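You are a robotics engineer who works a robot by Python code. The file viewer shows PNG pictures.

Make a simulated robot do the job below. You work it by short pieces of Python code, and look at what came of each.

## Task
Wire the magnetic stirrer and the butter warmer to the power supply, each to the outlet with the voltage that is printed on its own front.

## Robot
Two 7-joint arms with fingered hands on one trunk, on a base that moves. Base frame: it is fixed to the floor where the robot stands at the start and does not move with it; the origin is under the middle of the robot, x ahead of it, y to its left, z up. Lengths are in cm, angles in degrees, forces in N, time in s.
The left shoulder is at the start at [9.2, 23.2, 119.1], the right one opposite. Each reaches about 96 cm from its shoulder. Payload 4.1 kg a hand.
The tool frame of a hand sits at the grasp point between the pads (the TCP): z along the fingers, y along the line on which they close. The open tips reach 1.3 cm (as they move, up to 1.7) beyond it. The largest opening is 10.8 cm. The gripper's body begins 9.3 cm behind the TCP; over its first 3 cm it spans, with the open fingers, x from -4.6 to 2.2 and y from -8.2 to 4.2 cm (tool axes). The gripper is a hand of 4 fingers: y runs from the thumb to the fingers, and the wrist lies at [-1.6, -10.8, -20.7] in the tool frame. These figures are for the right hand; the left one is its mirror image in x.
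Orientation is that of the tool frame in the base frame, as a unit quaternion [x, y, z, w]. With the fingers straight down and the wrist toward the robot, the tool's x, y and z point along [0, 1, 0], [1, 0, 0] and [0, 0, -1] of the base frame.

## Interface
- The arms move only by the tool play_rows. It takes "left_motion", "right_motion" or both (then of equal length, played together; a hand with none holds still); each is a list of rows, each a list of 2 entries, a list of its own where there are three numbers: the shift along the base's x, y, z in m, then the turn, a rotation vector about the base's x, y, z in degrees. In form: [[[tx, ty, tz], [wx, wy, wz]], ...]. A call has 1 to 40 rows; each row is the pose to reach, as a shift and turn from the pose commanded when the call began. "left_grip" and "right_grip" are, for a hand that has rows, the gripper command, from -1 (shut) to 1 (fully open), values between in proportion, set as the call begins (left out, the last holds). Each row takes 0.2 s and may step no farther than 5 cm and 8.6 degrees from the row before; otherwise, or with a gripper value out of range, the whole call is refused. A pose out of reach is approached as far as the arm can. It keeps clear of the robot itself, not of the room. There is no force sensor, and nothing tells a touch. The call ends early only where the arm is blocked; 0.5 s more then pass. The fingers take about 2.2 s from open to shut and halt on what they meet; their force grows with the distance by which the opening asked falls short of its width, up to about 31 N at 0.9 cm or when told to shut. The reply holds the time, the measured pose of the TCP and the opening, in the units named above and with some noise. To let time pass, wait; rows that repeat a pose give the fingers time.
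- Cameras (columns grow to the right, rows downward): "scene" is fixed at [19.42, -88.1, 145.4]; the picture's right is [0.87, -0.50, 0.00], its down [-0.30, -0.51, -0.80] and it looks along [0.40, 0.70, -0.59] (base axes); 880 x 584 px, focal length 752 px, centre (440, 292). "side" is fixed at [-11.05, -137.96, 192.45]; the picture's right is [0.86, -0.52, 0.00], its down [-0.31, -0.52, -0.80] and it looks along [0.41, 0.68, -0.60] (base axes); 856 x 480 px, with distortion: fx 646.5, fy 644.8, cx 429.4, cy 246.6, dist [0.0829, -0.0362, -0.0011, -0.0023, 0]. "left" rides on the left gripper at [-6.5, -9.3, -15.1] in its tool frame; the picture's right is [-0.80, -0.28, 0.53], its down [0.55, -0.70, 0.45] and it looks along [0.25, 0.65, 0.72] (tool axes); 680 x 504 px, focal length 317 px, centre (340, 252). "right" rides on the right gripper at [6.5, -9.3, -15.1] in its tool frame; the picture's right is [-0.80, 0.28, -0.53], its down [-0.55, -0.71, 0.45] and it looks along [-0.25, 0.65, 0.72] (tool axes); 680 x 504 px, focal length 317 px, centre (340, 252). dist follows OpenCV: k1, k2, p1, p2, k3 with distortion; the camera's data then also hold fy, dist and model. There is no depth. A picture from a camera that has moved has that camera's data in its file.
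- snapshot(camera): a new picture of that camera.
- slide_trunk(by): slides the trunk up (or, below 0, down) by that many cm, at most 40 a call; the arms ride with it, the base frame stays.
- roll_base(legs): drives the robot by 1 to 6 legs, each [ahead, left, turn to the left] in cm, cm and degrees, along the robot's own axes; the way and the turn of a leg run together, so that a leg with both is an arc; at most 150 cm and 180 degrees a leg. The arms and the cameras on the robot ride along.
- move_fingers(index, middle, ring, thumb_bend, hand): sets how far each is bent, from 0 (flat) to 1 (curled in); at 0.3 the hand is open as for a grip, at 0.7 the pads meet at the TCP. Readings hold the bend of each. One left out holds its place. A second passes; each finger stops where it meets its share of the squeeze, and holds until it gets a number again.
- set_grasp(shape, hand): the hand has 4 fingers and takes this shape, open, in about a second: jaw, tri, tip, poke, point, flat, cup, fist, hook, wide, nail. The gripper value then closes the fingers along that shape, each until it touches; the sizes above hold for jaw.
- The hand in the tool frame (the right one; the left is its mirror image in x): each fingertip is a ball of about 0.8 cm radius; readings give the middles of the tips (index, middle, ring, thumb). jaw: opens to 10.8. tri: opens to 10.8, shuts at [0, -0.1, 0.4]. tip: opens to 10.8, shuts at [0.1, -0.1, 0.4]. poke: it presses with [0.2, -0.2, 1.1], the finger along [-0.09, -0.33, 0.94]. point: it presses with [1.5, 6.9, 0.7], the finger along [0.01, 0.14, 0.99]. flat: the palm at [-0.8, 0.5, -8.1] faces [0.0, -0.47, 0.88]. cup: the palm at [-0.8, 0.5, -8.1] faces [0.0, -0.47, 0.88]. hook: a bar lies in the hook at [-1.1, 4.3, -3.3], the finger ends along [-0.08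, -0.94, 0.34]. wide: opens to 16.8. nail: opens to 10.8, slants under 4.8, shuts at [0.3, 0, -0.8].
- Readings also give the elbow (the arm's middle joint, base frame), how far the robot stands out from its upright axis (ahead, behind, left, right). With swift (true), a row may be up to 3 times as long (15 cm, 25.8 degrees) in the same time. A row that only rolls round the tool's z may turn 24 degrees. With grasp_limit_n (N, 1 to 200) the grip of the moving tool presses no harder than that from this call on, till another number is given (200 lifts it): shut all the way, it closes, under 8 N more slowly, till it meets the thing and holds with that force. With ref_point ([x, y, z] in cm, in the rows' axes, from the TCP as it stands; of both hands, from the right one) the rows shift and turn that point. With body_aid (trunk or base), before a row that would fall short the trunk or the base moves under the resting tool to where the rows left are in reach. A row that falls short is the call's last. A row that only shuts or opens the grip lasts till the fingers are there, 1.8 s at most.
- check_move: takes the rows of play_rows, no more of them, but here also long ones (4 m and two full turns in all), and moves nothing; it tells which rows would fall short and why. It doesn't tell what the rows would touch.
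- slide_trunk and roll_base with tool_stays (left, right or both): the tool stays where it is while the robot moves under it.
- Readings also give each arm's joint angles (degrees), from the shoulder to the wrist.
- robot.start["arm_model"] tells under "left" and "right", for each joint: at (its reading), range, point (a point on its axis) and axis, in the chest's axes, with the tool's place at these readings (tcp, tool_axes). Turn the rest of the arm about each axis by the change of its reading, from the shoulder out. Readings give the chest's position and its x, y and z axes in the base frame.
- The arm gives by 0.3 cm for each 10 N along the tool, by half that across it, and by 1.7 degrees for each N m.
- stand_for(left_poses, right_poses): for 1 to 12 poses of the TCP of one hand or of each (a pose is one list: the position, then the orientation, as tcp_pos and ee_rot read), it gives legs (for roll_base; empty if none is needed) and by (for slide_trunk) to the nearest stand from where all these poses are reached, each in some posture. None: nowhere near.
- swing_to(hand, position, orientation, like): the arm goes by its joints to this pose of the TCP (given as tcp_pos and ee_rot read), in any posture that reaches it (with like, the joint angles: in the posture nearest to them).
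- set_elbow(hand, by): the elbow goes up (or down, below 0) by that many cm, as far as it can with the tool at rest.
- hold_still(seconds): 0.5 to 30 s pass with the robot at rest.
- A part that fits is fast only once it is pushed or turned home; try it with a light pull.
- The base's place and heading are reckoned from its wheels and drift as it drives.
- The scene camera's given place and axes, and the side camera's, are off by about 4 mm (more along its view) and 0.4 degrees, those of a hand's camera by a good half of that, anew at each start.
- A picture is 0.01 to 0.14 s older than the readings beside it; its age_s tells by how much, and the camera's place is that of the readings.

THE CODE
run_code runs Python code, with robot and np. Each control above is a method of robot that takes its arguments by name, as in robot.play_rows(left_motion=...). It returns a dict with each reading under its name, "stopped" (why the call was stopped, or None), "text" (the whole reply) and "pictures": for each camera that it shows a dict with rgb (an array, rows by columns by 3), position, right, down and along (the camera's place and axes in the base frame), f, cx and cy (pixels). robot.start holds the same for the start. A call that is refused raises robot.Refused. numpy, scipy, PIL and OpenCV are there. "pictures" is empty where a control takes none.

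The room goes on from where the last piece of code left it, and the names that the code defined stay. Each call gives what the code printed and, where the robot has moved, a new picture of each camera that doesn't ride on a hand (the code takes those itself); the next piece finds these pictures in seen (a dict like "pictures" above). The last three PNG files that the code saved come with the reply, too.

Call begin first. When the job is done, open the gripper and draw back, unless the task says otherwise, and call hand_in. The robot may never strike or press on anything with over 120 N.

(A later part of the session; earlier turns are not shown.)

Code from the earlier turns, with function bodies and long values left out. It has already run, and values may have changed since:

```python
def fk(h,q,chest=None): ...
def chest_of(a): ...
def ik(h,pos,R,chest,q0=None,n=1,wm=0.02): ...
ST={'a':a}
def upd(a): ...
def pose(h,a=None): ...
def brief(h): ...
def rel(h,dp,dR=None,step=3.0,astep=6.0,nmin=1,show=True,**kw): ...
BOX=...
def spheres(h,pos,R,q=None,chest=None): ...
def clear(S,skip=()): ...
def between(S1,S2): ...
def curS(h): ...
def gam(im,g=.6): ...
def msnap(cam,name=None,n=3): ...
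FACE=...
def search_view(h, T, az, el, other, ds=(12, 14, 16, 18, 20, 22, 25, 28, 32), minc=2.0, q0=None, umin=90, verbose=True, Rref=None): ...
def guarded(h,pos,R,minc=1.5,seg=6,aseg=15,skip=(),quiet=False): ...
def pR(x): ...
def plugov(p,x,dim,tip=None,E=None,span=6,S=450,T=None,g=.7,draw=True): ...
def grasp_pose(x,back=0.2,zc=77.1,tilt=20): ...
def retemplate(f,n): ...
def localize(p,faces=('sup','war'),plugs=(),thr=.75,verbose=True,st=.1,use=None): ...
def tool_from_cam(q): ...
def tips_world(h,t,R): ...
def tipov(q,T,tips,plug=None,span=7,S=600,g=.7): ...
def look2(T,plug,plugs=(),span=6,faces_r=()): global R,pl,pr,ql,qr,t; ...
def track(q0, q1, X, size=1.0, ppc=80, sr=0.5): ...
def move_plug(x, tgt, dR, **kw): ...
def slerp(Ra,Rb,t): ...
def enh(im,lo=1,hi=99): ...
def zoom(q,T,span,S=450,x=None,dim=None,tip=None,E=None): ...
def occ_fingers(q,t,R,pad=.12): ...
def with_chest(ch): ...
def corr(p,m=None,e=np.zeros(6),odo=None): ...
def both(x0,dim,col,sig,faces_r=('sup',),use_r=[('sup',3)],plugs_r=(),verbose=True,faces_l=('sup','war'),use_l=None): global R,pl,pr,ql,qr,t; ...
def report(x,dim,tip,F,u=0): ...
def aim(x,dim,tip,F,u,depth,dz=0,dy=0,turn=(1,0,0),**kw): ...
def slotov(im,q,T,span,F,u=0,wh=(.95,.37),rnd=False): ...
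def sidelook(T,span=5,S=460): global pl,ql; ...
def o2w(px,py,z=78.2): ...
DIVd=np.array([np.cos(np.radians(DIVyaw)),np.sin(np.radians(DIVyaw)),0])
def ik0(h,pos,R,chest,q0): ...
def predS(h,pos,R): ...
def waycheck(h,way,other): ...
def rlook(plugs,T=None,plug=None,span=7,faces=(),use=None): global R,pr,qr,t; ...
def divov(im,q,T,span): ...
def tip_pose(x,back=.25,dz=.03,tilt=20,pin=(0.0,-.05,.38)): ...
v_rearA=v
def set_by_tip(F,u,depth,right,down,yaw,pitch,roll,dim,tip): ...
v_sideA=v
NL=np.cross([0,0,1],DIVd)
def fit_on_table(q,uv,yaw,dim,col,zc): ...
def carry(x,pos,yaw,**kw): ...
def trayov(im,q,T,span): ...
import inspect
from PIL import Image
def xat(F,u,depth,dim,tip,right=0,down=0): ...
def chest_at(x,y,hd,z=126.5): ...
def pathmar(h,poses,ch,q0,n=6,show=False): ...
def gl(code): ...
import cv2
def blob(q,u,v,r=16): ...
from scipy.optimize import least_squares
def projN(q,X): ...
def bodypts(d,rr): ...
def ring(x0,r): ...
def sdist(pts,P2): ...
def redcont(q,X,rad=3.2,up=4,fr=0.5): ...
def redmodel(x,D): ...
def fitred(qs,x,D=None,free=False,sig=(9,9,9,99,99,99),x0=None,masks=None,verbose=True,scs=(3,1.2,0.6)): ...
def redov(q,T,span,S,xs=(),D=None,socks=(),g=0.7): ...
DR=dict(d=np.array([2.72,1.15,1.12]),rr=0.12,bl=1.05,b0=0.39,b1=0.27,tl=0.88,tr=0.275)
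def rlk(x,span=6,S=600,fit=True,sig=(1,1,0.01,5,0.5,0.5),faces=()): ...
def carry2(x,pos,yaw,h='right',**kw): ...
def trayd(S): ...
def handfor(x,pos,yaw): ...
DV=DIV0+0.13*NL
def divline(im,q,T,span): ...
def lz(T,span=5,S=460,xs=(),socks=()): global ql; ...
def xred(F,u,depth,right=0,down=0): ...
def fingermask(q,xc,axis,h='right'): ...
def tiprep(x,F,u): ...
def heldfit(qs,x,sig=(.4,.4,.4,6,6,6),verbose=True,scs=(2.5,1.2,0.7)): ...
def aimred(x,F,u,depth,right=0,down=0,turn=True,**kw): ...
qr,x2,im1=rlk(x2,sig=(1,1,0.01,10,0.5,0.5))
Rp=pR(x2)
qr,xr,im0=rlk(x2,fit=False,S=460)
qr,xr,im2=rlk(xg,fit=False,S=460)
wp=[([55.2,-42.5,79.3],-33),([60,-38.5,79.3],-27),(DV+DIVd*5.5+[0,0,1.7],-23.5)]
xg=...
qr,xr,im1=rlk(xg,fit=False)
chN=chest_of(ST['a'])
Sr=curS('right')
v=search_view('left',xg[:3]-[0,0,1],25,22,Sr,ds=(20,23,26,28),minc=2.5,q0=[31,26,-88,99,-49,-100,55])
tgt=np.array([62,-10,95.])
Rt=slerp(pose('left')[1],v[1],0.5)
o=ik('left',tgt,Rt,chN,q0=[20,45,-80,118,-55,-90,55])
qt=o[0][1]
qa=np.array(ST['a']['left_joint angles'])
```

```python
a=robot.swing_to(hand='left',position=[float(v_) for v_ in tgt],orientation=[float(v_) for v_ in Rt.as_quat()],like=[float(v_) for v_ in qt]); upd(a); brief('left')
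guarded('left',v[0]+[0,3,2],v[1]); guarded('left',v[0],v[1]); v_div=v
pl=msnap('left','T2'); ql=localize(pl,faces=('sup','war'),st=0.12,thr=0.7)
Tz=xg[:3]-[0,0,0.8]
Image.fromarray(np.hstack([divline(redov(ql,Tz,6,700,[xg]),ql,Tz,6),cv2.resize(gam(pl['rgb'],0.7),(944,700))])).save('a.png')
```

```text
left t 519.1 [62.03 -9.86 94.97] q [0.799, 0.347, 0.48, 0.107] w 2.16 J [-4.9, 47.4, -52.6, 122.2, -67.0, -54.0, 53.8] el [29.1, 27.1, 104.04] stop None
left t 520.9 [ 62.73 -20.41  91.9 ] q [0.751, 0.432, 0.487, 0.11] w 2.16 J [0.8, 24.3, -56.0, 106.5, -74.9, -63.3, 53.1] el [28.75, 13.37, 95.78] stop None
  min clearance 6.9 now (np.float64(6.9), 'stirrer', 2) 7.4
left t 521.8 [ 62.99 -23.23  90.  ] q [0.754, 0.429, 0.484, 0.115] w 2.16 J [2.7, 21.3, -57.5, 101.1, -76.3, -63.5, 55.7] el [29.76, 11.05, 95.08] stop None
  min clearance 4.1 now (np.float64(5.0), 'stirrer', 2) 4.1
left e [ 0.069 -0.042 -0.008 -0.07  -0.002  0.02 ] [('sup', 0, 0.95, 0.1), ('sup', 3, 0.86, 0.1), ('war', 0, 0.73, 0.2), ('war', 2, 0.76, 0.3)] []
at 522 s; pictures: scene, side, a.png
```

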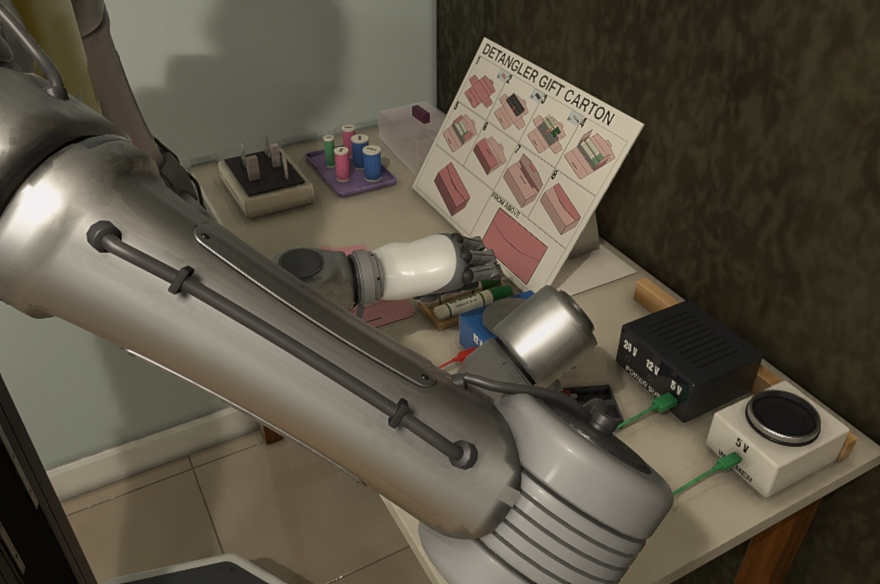

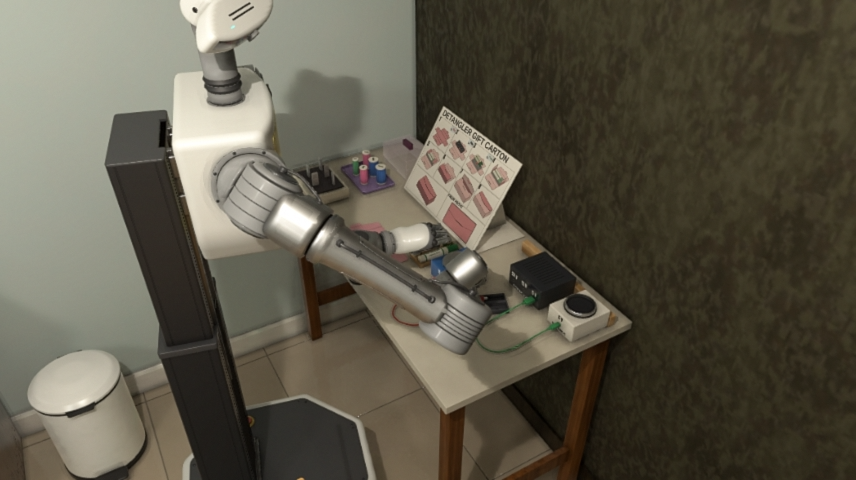

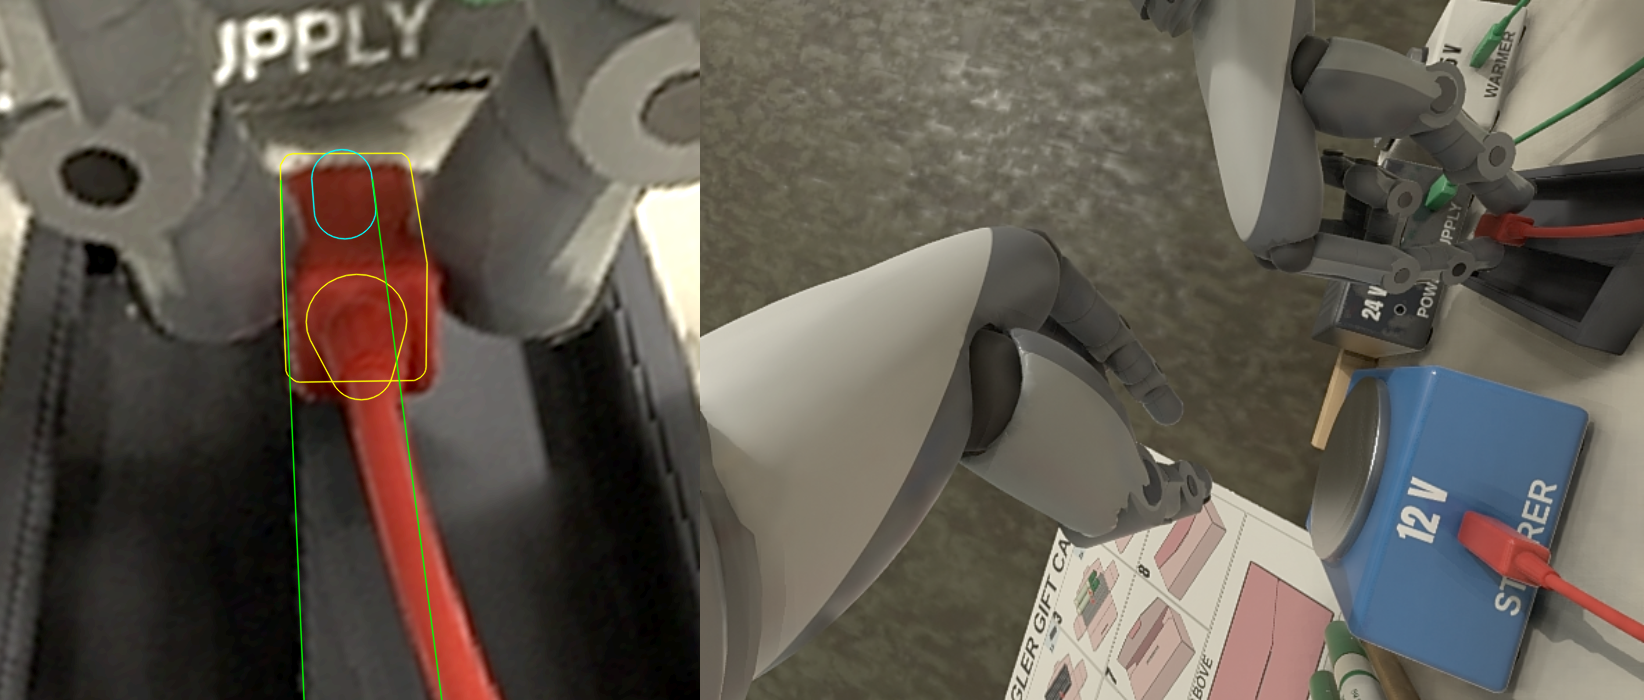

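```python
Tz=xg[:3]-[0,0,1.1]; ims=[]
rel('right',NL*0.07+[0,0,-0.85],step=0.45); ims.append(lz(Tz,5,350))
rel('right',[0,0,-0.25],nmin=2); ims.append(lz(Tz,5,350))
rel('right',[0,0,0],nmin=3,grip=-1,grasp_limit_n=2); ims.append(lz(Tz,5,350))
rel('right',[0,0,-0.25],nmin=3); ims.append(lz(Tz,5,350))
print(ST['a']['right_fingertips'])
Image.fromarray(np.hstack(ims)).save('a.png')
```

```text
right t 522.6 [ 65.7  -36.28  79.12] q [0.197, 0.965, -0.012, 0.171] w 0.72 J [50.8, 37.1, -93.4, 95.6, 16.9, -24.1, 20.6] el [36.21, -68.51, 112.89] stop None
right t 523.4 [ 65.7  -36.18  78.93] q [0.198, 0.965, -0.012, 0.174] w 0.72 J [50.6, 36.9, -93.4, 95.2, 16.8, -24.0, 20.5] el [36.29, -68.48, 112.72] stop None
right t 524.4 [ 65.7  -36.19  78.91] q [0.197, 0.965, -0.013, 0.172] w 0.98 J [50.6, 36.9, -93.4, 95.2, 16.8, -24.0, 20.5] el [36.29, -68.48, 112.72] stop None
right t 525.2 [ 65.77 -36.13  78.67] q [0.197, 0.965, -0.012, 0.173] w 0.9 J [50.5, 36.7, -93.4, 94.9, 16.7, -23.9, 20.4] el [36.06, -68.59, 112.63] stop None
[[0.12, 1.08, 0.46], [-0.82, -0.34, -5.53], [-2.67, -0.59, -6.34], [0.0, -1.37, 0.31]]
at 525 s; pictures: scene, side, a.png
```

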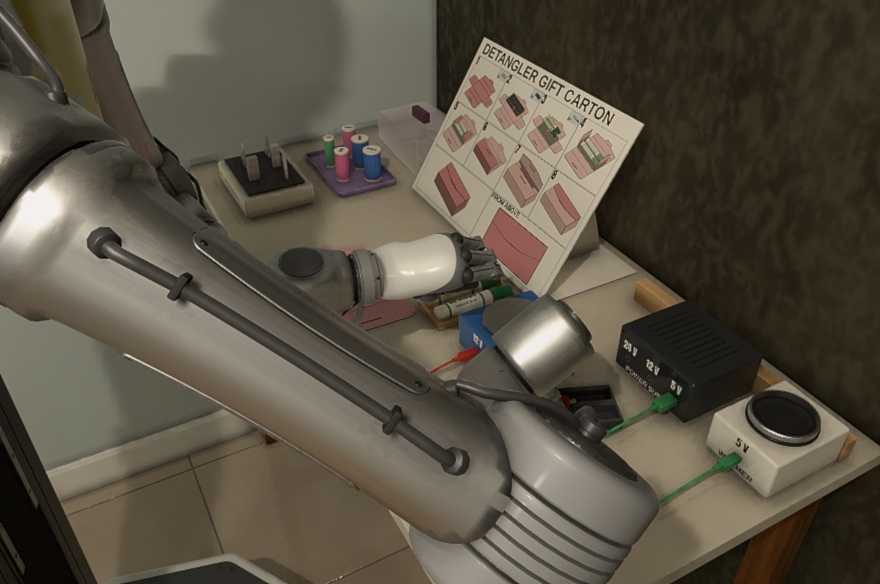

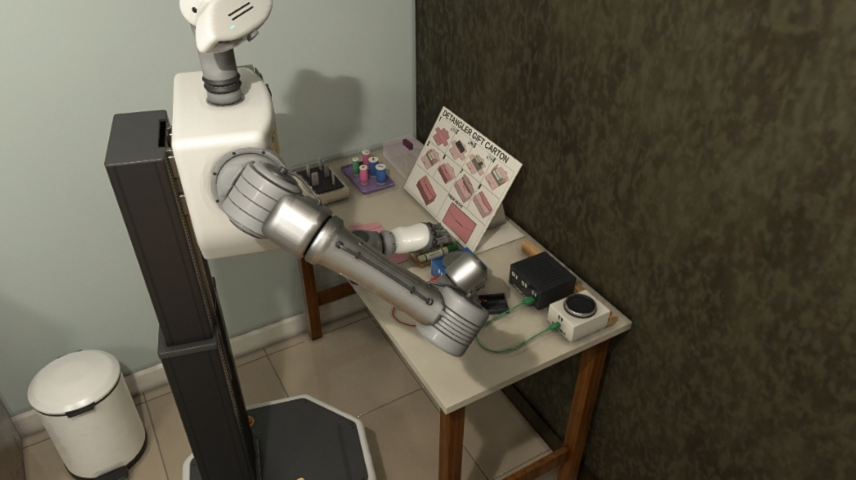

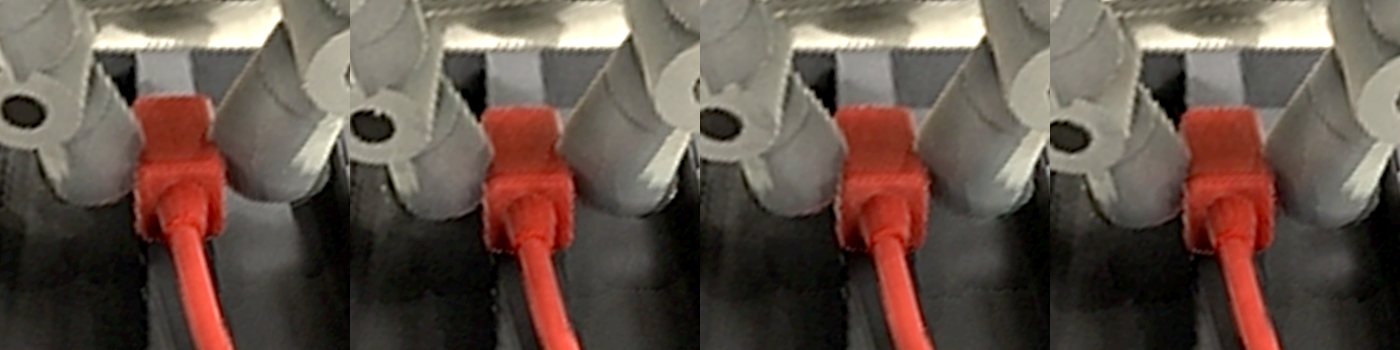

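```python
rel('right',[0,0,-0.3],nmin=3); ims=[lz(Tz,5,600)]
print(ST['a']['right_fingertips'])
qr,xr,im1=rlk(np.r_[DV+DIVd*5.5+[0,0,0.56],-23.5,0,0],fit=False)
Image.fromarray(np.hstack(ims+[im1])).save('a.png')
```

```text
right t 526.1 [ 65.67 -36.17  78.31] q [0.198, 0.965, -0.012, 0.172] w 1.02 J [50.1, 36.4, -93.3, 94.3, 16.5, -23.6, 20.3] el [36.04, -68.42, 112.18] stop None
[[0.12, 1.08, 0.46], [-0.82, -0.34, -5.53], [-2.67, -0.59, -6.34], [0.0, -1.37, 0.31]]
tips in plug frame (index, thumb) [[-0.57, 1.27, -0.07], [-0.47, -1.18, -0.0]] z [78.03 78.1 ]
at 526 s; pictures: scene, side, a.png
```

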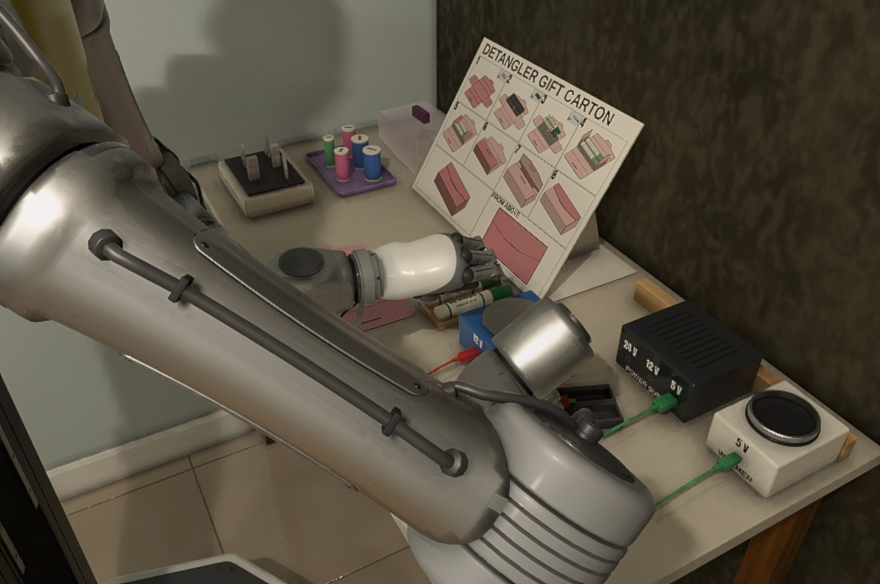

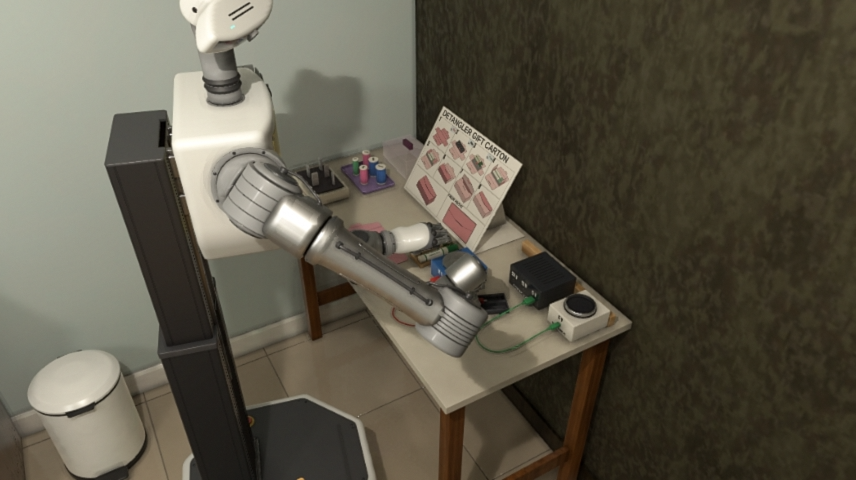

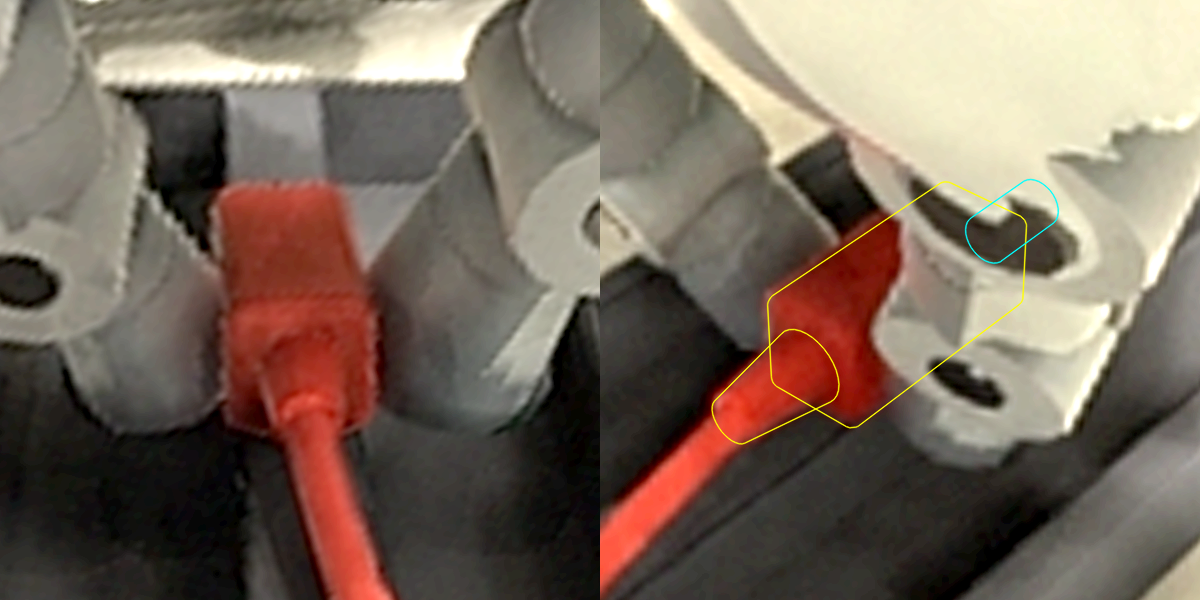

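```python
rel('right',[0,0,0],nmin=3,grip=-1,grasp_limit_n=10)
rel('right',[0,0,1.5],step=0.5)
rel('right',[0,0,0],nmin=4,grip=-1,grasp_limit_n=25); im=lz(Tz+[0,0,1.3],5,500)
print(ST['a']['right_fingertips'])
xg=np.r_[DV+DIVd*5.5+[0,0,0.56+1.45],-22,0,0]
Fp=FACE['sup']; xp=xred(Fp,0,-1.5); xf=xred(Fp,0,0.88)
print(v_rearA[0],v_sideA[0]); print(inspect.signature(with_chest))
for xx in (xp,xf):
    S=predS('right',*handfor(xg,xx[:3],xx[3])); print(clear(S,skip=('table','tray')),trayd(S))
Sg=np.vstack([predS('right',*handfor(xg,xx[:3],xx[3])) for xx in (xp,xf)])
Tp=Fp['O']+[-1.5,0,0]; VP={}
for az,el in ((5,28),(70,22),(62,20)):
    try: VP[az]=search_view('left',Tp,az,el,Sg,ds=(16,18,20,23,26),minc=2.5,q0=ST['a']['left_joint angles'])
    except Exception as e: print(az,e)
Image.fromarray(im).save('a.png')
```

```text
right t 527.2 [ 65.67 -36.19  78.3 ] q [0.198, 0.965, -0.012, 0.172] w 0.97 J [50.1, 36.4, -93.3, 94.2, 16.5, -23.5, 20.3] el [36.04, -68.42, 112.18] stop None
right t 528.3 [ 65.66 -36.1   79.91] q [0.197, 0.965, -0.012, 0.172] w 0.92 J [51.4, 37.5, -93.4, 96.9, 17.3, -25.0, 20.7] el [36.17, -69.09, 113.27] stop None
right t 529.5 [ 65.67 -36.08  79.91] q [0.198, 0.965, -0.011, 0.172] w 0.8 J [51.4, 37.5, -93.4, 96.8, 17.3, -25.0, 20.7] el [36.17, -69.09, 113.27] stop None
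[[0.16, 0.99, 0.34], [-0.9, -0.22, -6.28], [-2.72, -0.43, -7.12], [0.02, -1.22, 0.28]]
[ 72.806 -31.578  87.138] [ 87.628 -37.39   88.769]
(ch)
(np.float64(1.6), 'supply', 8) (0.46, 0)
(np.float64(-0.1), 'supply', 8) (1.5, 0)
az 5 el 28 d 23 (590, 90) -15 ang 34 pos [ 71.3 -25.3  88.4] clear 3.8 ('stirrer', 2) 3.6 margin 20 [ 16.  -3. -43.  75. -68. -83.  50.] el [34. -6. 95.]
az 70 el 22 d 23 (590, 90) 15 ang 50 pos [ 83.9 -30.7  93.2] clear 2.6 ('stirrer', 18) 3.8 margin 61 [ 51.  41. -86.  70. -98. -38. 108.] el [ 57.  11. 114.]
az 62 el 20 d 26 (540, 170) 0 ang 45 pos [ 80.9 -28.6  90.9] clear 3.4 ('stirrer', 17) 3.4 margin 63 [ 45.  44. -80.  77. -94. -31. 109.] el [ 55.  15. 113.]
at 529 s; pictures: scene, side, a.png
```

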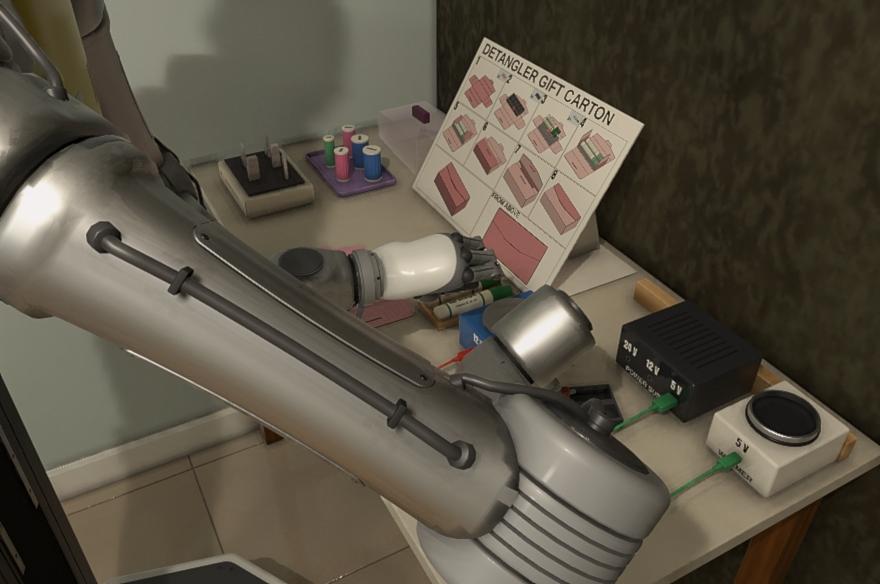

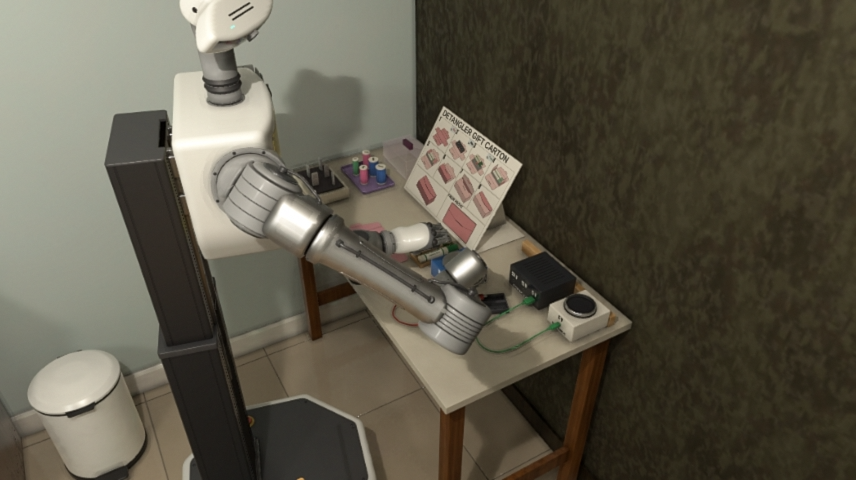

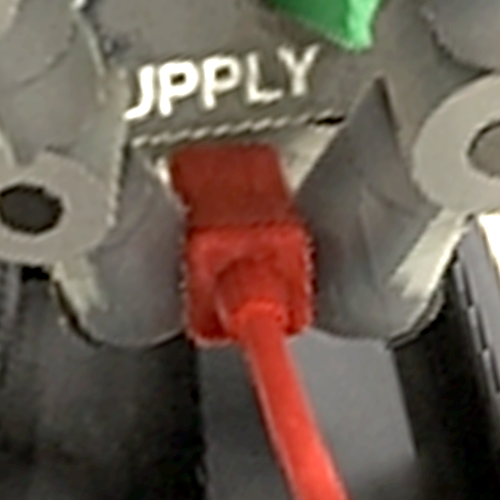

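```python
xg[3]=-20.5
for pos,yw in (([70.5,-38.3,79.5],-11),(xp[:3]+[0,0,0.1],xp[3])):
    S=predS('right',*handfor(xg,pos,yw)); c=clear(S,skip=('table','tray')); print(pos,yw,c,trayd(S),between(S,curS('left'))[0])
    assert c[0]>1
    xg=carry(xg,pos,yw,step=0.8,astep=3)
v=VP[5]; pl_,Rl=pose('left')
waycheck('left',[((pl_+v[0])/2+[0,0,1.5],slerp(Rl,v[1],0.5)),(v[0],v[1])],curS('right'))
```

```text
[70.5, -38.3, 79.5] -11 (np.float64(2.9), 'stirrer', 5) (0.93, 1) 7.1
right t 531.2 [ 70.   -38.13  79.75] q [0.117, 0.978, 0.004, 0.175] w 0.81 J [63.3, 35.8, -106.0, 86.7, 30.0, -7.0, 13.2] el [41.13, -67.31, 118.61] stop None
[ 75.056 -39.259  78.946] -1.244357532891558 (np.float64(1.5), 'supply', 8) (0.46, 0) 10.5
right t 532.9 [ 74.57 -39.11  79.21] q [0.034, 0.984, 0.016, 0.175] w 0.81 J [74.6, 27.1, -125.7, 70.5, 38.0, 15.8, 14.6] el [46.48, -61.87, 123.03] stop None
[ 67.2 -24.3  90.8] (np.float64(5.2), 'stirrer', 2) 7.6 margin 31 [  7.   8. -50.  93. -70. -74.  47.] elbow [31.  2. 94.]
[ 71.3 -25.3  88.4] (np.float64(3.8), 'stirrer', 2) 3.6 margin 20 [ 16.  -3. -42.  75. -68. -83.  49.] elbow [34. -6. 95.]
at 533 s; pictures: scene, side
```

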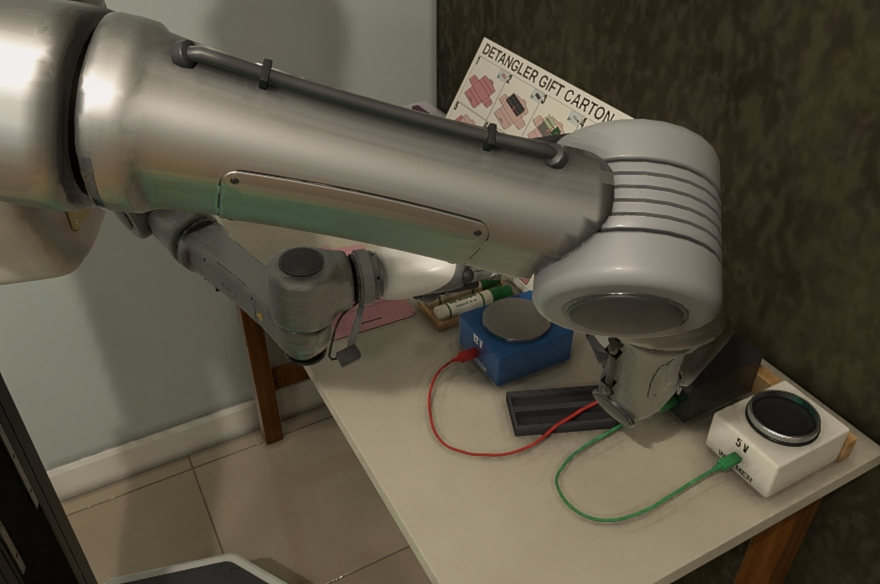

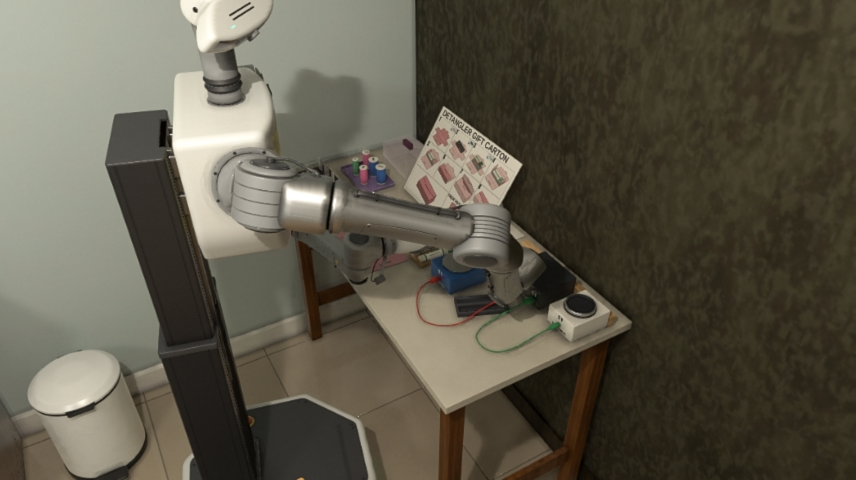

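```python
rel('right',[-0.5,0,0.9],step=0.5)
a=robot.set_elbow(hand='right',by=-12); upd(a); brief('right')
print(a['text'][:300])
```

```text
right t 533.8 [ 74.1  -39.15  80.21] q [0.034, 0.984, 0.016, 0.176] w 0.81 J [75.1, 28.9, -124.4, 73.7, 37.3, 13.8, 14.3] el [46.26, -62.64, 124.0] stop None
right t 535.8 [ 74.07 -39.18  80.18] q [0.033, 0.984, 0.017, 0.173] w 0.81 J [52.5, 28.6, -76.6, 54.5, -60.1, 35.9, 76.1] el [39.48, -64.12, 112.17] stop None
time_s: 535.8
left_tcp_pos: [62.95, -23.31, 90.12]
left_ee_rot: [0.754, 0.429, 0.484, 0.115]
left_width: 2.16
left_shape: tip
left_bend: [0.62, 0.93, 0.95, 0.62]
left_fingertips: [[0.0, 1.86, 0.39], [0.86, -0.34, -5.12], [2.64, -0.83, -5.98], [0.08, -1.85, 0.26]]
left_joint angles: [2.7, 21.3, -57.5
at 536 s; pictures: scene, side
```

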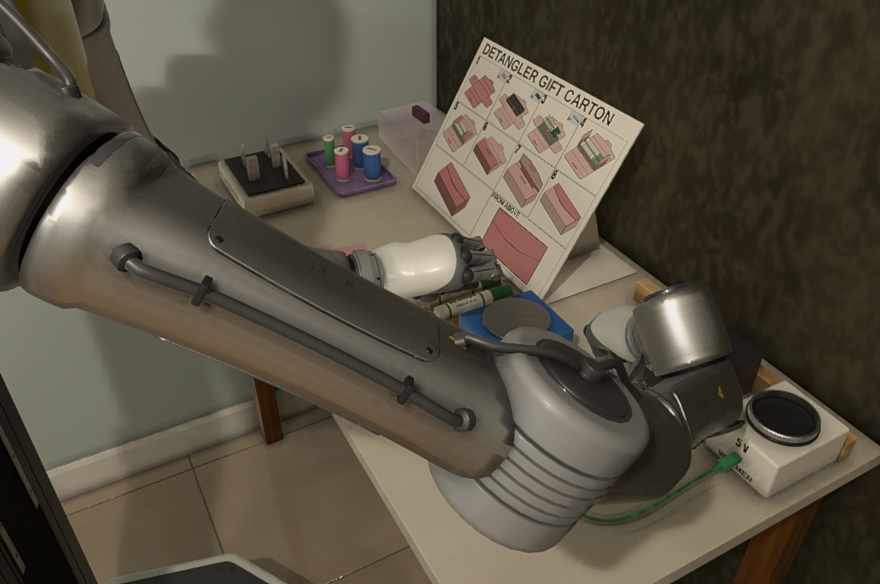

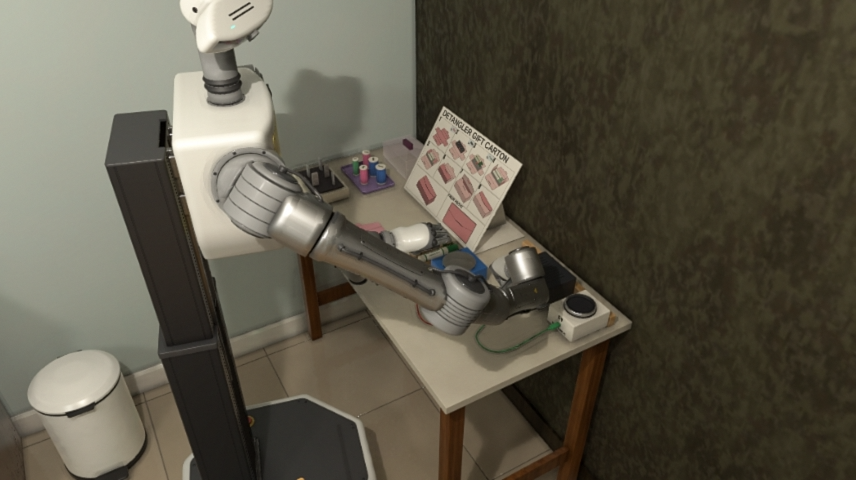

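```python
rel('right',[0.5,0,-0.9],step=0.5)
guarded('left',(pl_+v[0])/2+[0,0,1.5],slerp(Rl,v[1],0.5)); guarded('left',v[0],v[1]); v_rearP=v
pl=msnap('left','P1'); q_rear=localize(pl,faces=('sup','war'),st=0.12,thr=0.7)
xh=heldfit([q_rear],xg,sig=(.1,.4,.4,6,2,6)); tiprep(xh,Fp,0)
Image.fromarray(np.hstack([redov(q_rear,Tp-[.7,0,0],6,700,[xh],socks=[(Fp,0)]),zoom(q_rear,Tp,16,700)])).save('a.png')
```

```text
right t 536.9 [ 74.63 -39.2   79.17] q [0.032, 0.984, 0.018, 0.173] w 0.81 J [52.1, 26.8, -76.1, 51.2, -58.9, 36.7, 73.4] el [39.49, -63.01, 111.38] stop None
left t 538.7 [ 67.14 -24.42  90.79] q [0.709, 0.534, 0.459, 0.024] w 2.16 J [7.4, 8.4, -50.8, 93.8, -70.2, -74.5, 47.0] el [31.26, 2.06, 94.04] stop None
  min clearance 5.5 now (np.float64(5.9), 'stirrer', 2) 7.6
left t 540.6 [ 71.41 -25.27  88.38] q [0.65, 0.627, 0.424, -0.067] w 2.16 J [15.9, -2.1, -43.5, 76.8, -67.1, -84.4, 49.1] el [34.48, -5.99, 95.29] stop None
  min clearance 3.7 now (np.float64(3.8), 'stirrer', 2) 3.7
left e [ 0.027 -0.032  0.061 -0.003 -0.009 -0.004] [('sup', 6, 0.85, 0.0)] []
x [ 74.65 -38.94  81.    10.32 -18.39  -9.07] inl 43 out 80 / 210
tip: depth -2.07 right -0.74 down -2.86 | yaw 11.6 pitch -18.4 roll -9.1
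at 541 s; pictures: scene, side, a.png
```

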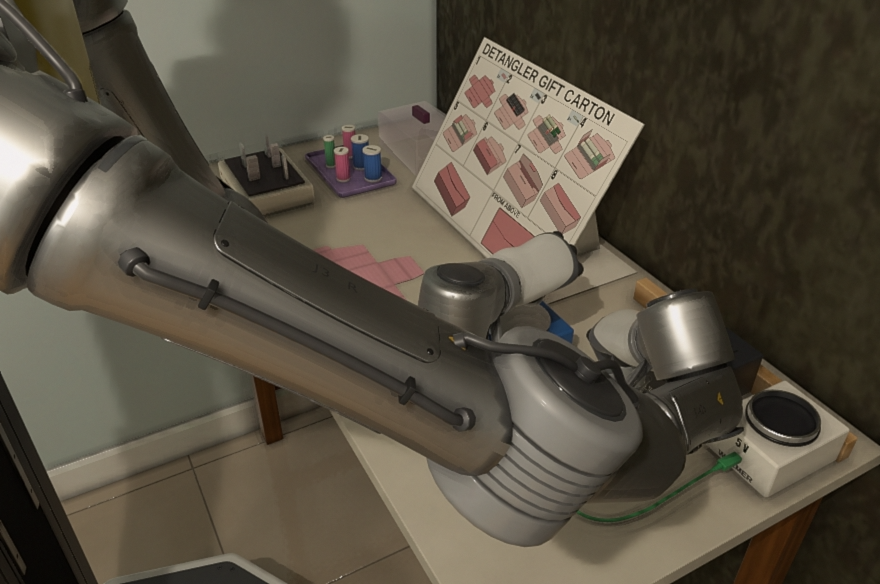

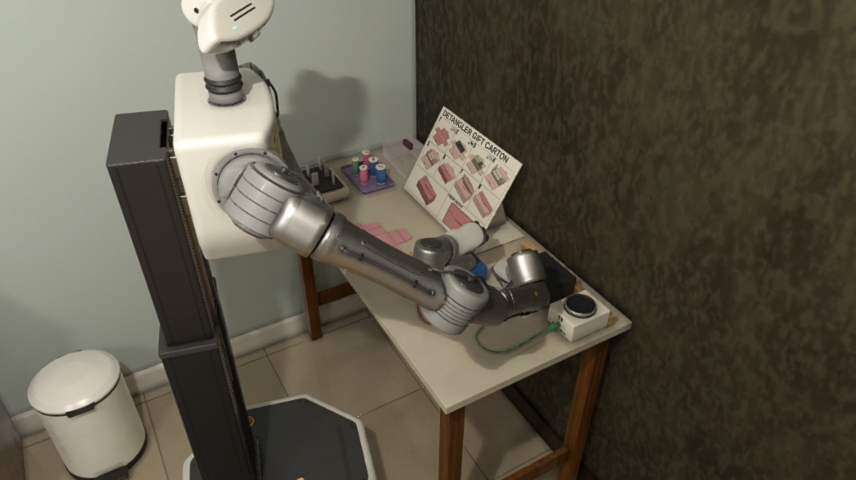

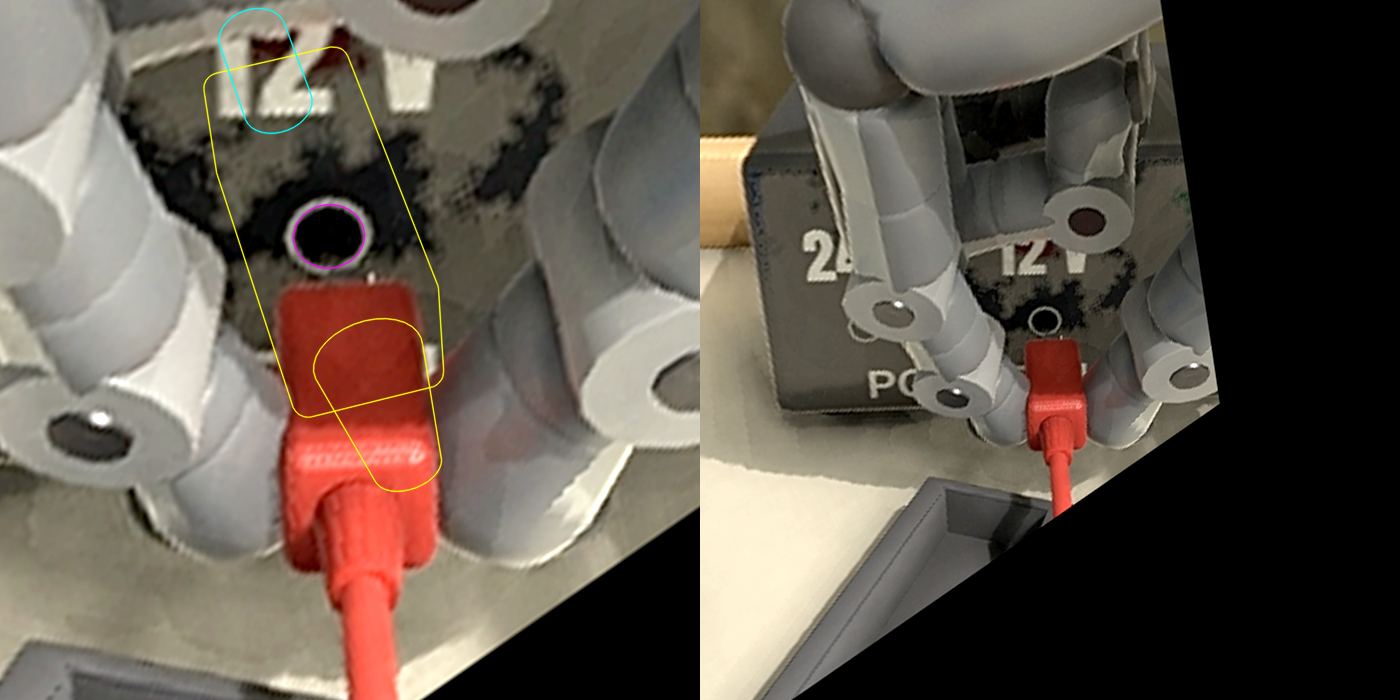

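```python
_redcont=redcont
def heldfit(qs,x,sig=(.4,.4,.4,6,6,6),verbose=True,scs=(2.5,1.2,0.7),gate=(7,3,2)):
    x0=np.array(x,float); x=x0.copy(); Call=[redcont(q,x[:3]) for q in qs]
    for sc,gt in zip(scs,gate):
        Cs=[]; A,B=redmodel(x,DR)
        for q,C in zip(qs,Call):
            e0,e1=projN(q,[x[:3],x[:3]-pR(x)[:,0]*(DR['d'][0]/2+DR['bl']-0.15)]); dv=(e1-e0)/np.linalg.norm(e1-e0)
            C=C[(C-e1)@dv<0]; Cs.append(C[np.minimum(sdist(C,projN(q,A)),sdist(C,projN(q,B)))<gt])
        def dd(v):
            A,B=redmodel(v,DR)
            return np.concatenate([np.minimum(sdist(C,projN(q,A)),sdist(C,projN(q,B))) for q,C in zip(qs,Cs)])
        def f(v):
            r=dd(v); r=np.where(r>0,np.sqrt(2*(np.sqrt(1+r*r)-1)),r/np.sqrt(1+(r/sc)**2*3))
            return np.r_[r*0.6,(v-x0)/np.array(sig)]
        x=least_squares(f,x,x_scale=[.1]*3+[3]*3,jac='3-point',max_nfev=40).x
    r=dd(x)
    if verbose: print('x',np.round(x,2),'inl',(abs(r)<0.8).sum(),'out',(r>0.8).sum(),'/',len(r))
    return x
xh=heldfit([q_rear],xg,sig=(.1,.4,.4,6,2,6)); tiprep(xh,Fp,0)
vsP=VP[70]; pl_,Rl=pose('left')
wayP=[(np.array([72,-24,93.]),slerp(Rl,vsP[1],0.3)),(np.array([79,-27,95.5]),slerp(Rl,vsP[1],0.7)),(vsP[0]+[0,0,1.5],vsP[1]),(vsP[0],vsP[1])]
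waycheck('left',wayP,curS('right'))
```

```text
x [ 74.97 -39.22  79.07  -1.53  -4.01   4.08] inl 146 out 18 / 218
tip: depth -1.59 right -0.03 down -0.38 | yaw -0.3 pitch -4.0 roll 4.1
[ 72. -24.  93.] (np.float64(4.5), 'stirrer', 2) 4.2 margin 23 [ 13.  13. -50.  94. -65. -68.  41.] elbow [35.  4. 95.]
[ 79.  -27.   95.5] (np.float64(5.2), 'b2', 2) 7.1 margin 40 [ 23.  31. -54.  90. -69. -37.  54.] elbow [ 44.  13. 101.]
[ 83.9 -30.7  94.7] (np.float64(4.0), 'stirrer', 18) 5.6 margin 55 [  44.   41.  -70.   73. -109.  -27.  109.] elbow [ 55.  13. 111.]
[ 83.9 -30.7  93.2] (np.float64(2.6), 'stirrer', 18) 4.4 margin 53 [  44.   40.  -71.   71. -111.  -29.  111.] elbow [ 55.  12. 111.]
at 541 s; pictures: none, as the robot has not moved
```

```python
for p_,R_ in wayP: guarded('left',p_,R_,quiet=True)
brief('left')
pl=msnap('left','P2'); q_side=localize(pl,faces=('sup','war'),st=0.12,thr=0.7)
xh=heldfit([q_rear,q_side],xh); tiprep(xh,Fp,0)
Image.fromarray(np.hstack([redov(q_rear,Tp-[.7,0,0],6,700,[xh],socks=[(Fp,0)]),redov(q_side,Tp-[1,0,0],8,700,[xh],socks=[(Fp,0)])])).save('a.png')
```

```text
left t 548.7 [ 83.81 -30.78  93.29] q [0.785, 0.021, 0.577, 0.225] w 2.16 J [43.3, 40.5, -71.0, 71.9, -110.4, -29.4, 110.5] el [54.74, 12.93, 111.03] stop None
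left e [ 0.153  0.062  0.058  0.001  0.008 -0.057] [('sup', 0, 0.9, 0.2), ('sup', 1, 0.84, 0.4), ('sup', 2, 0.84, 0.4), ('sup', 3, 0.88, 0.1), ('sup', 4, 0.77, 0.3)] []
x [ 75.2  -39.24  78.9   -1.05  -5.63   4.09] inl 222 out 38 / 421
tip: depth -1.37 right -0.03 down -0.28 | yaw 0.2 pitch -5.6 roll 4.1
at 549 s; pictures: scene, side, a.png
```

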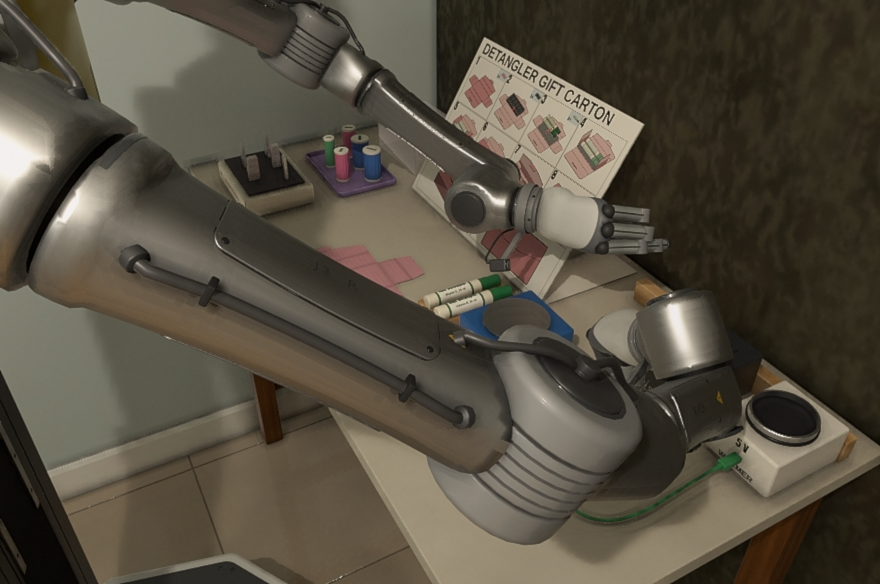

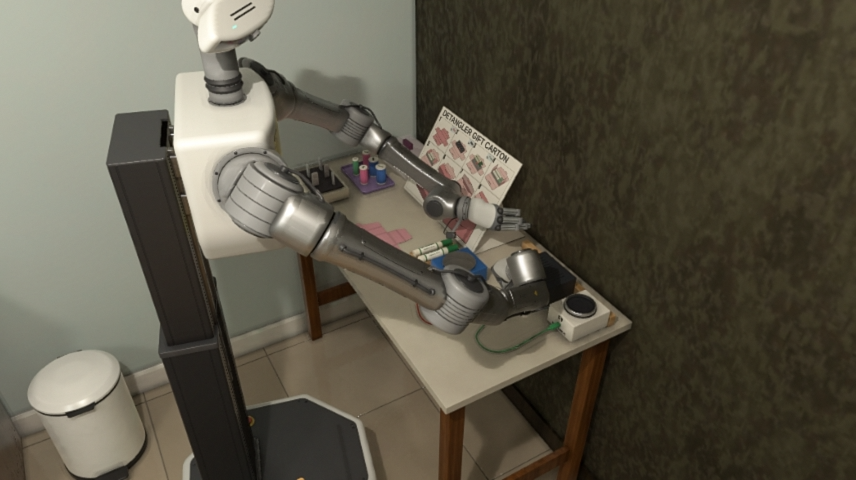

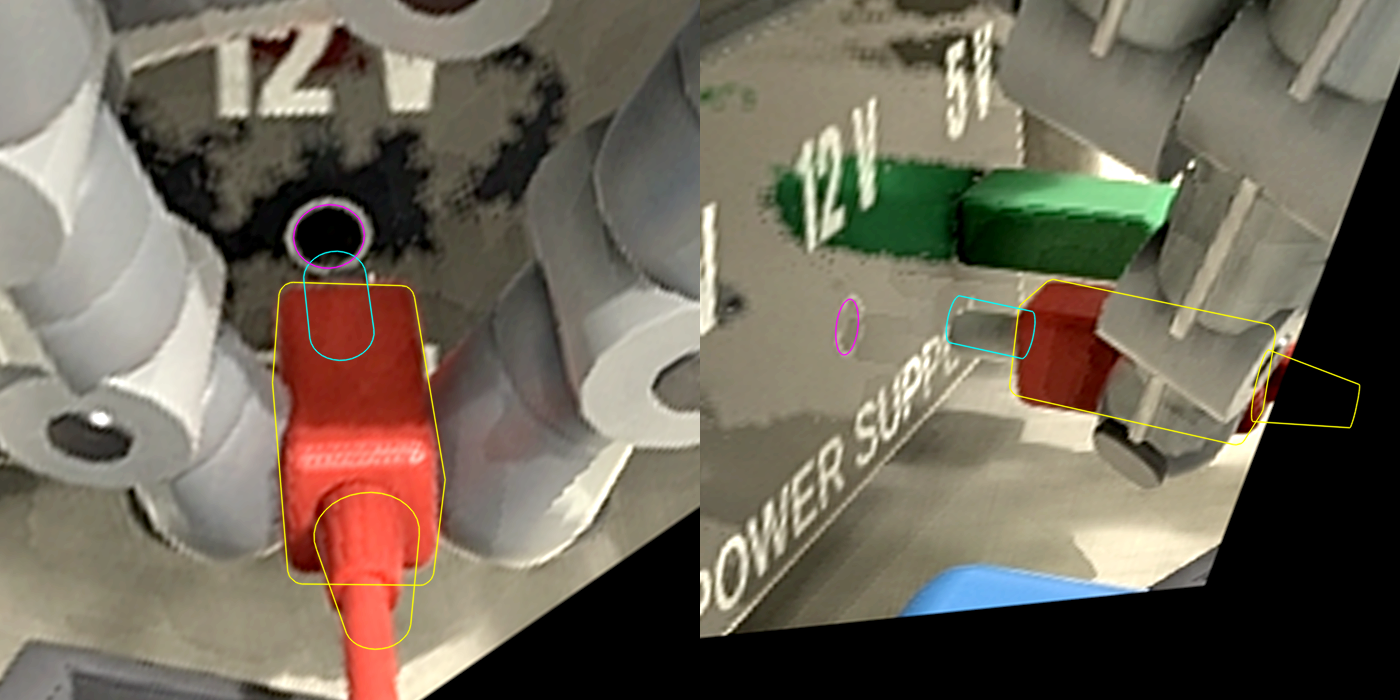

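```python
x0=np.array([75.2,-39.25,78.98,-1.5,0,-1.5])
xh=heldfit([q_rear,q_side],x0,sig=(.3,.2,.2,3,2,2),scs=(1.5,1.0,0.7),gate=(2.5,1.8,1.5)); tiprep(xh,Fp,0)
Image.fromarray(np.hstack([redov(q_rear,Tp-[1.2,0,0],5,700,[xh],socks=[(Fp,0)]),redov(q_side,Tp-[1,0,0],6,700,[xh],socks=[(Fp,0)])])).save('a.png')
```

```text
x [ 75.18 -39.23  78.95  -0.8   -2.45   2.12] inl 220 out 42 / 399
tip: depth -1.38 right -0.04 down -0.20 | yaw 0.4 pitch -2.4 roll 2.1
at 549 s; pictures: a.png
```

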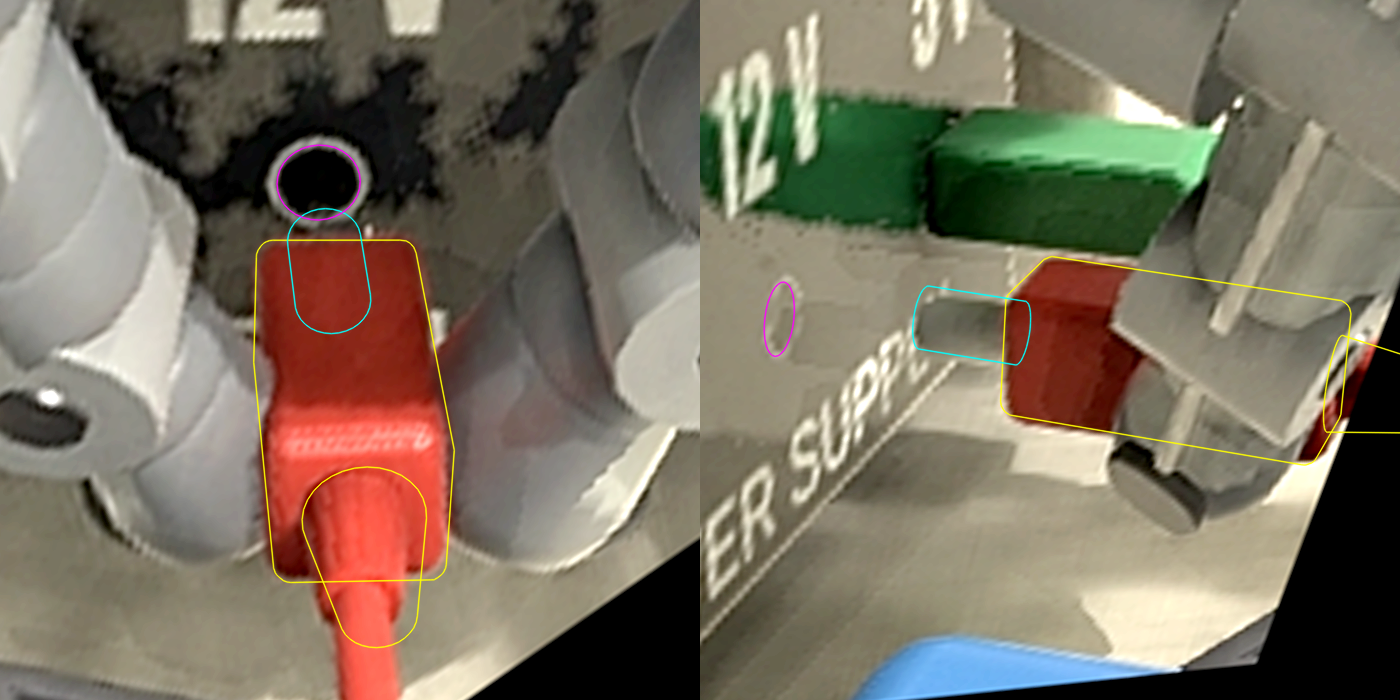

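```python
xh=np.array([75.18,-39.23,78.94,-0.9,-0.5,-1.0]); tiprep(xh,Fp,0)
xh=aimred(xh,Fp,0,-0.45,step=0.35,nmin=4)
Tz=Fp['O']+[-1,0,0]
pl=msnap('left','P3'); ql=localize(pl,faces=('sup','war'),st=0.12,thr=0.7); q_side=ql
Image.fromarray(np.hstack([redov(ql,Tz,5,700,[xh],socks=[(Fp,0)]),zoom(ql,Tz+[0,0,2],12,700)])).save('a.png')
```

```text
tip: depth -1.38 right -0.05 down -0.11 | yaw 0.3 pitch -0.5 roll -1.0
dp [ 0.93 -0.05 -0.09] dR [ 0.   0.5 -0.3]
right t 550.7 [ 75.41 -39.17  79.37] q [0.035, 0.985, 0.015, 0.171] w 0.87 J [52.7, 25.6, -75.9, 48.8, -58.3, 37.5, 72.8] el [40.42, -62.33, 111.75] stop None
left e [ 0.135  0.025  0.02  -0.006 -0.002 -0.005] [('sup', 0, 0.92, 0.1), ('sup', 1, 0.85, 0.3), ('sup', 3, 0.87, 0.2)] []
at 551 s; pictures: scene, side, a.png
```

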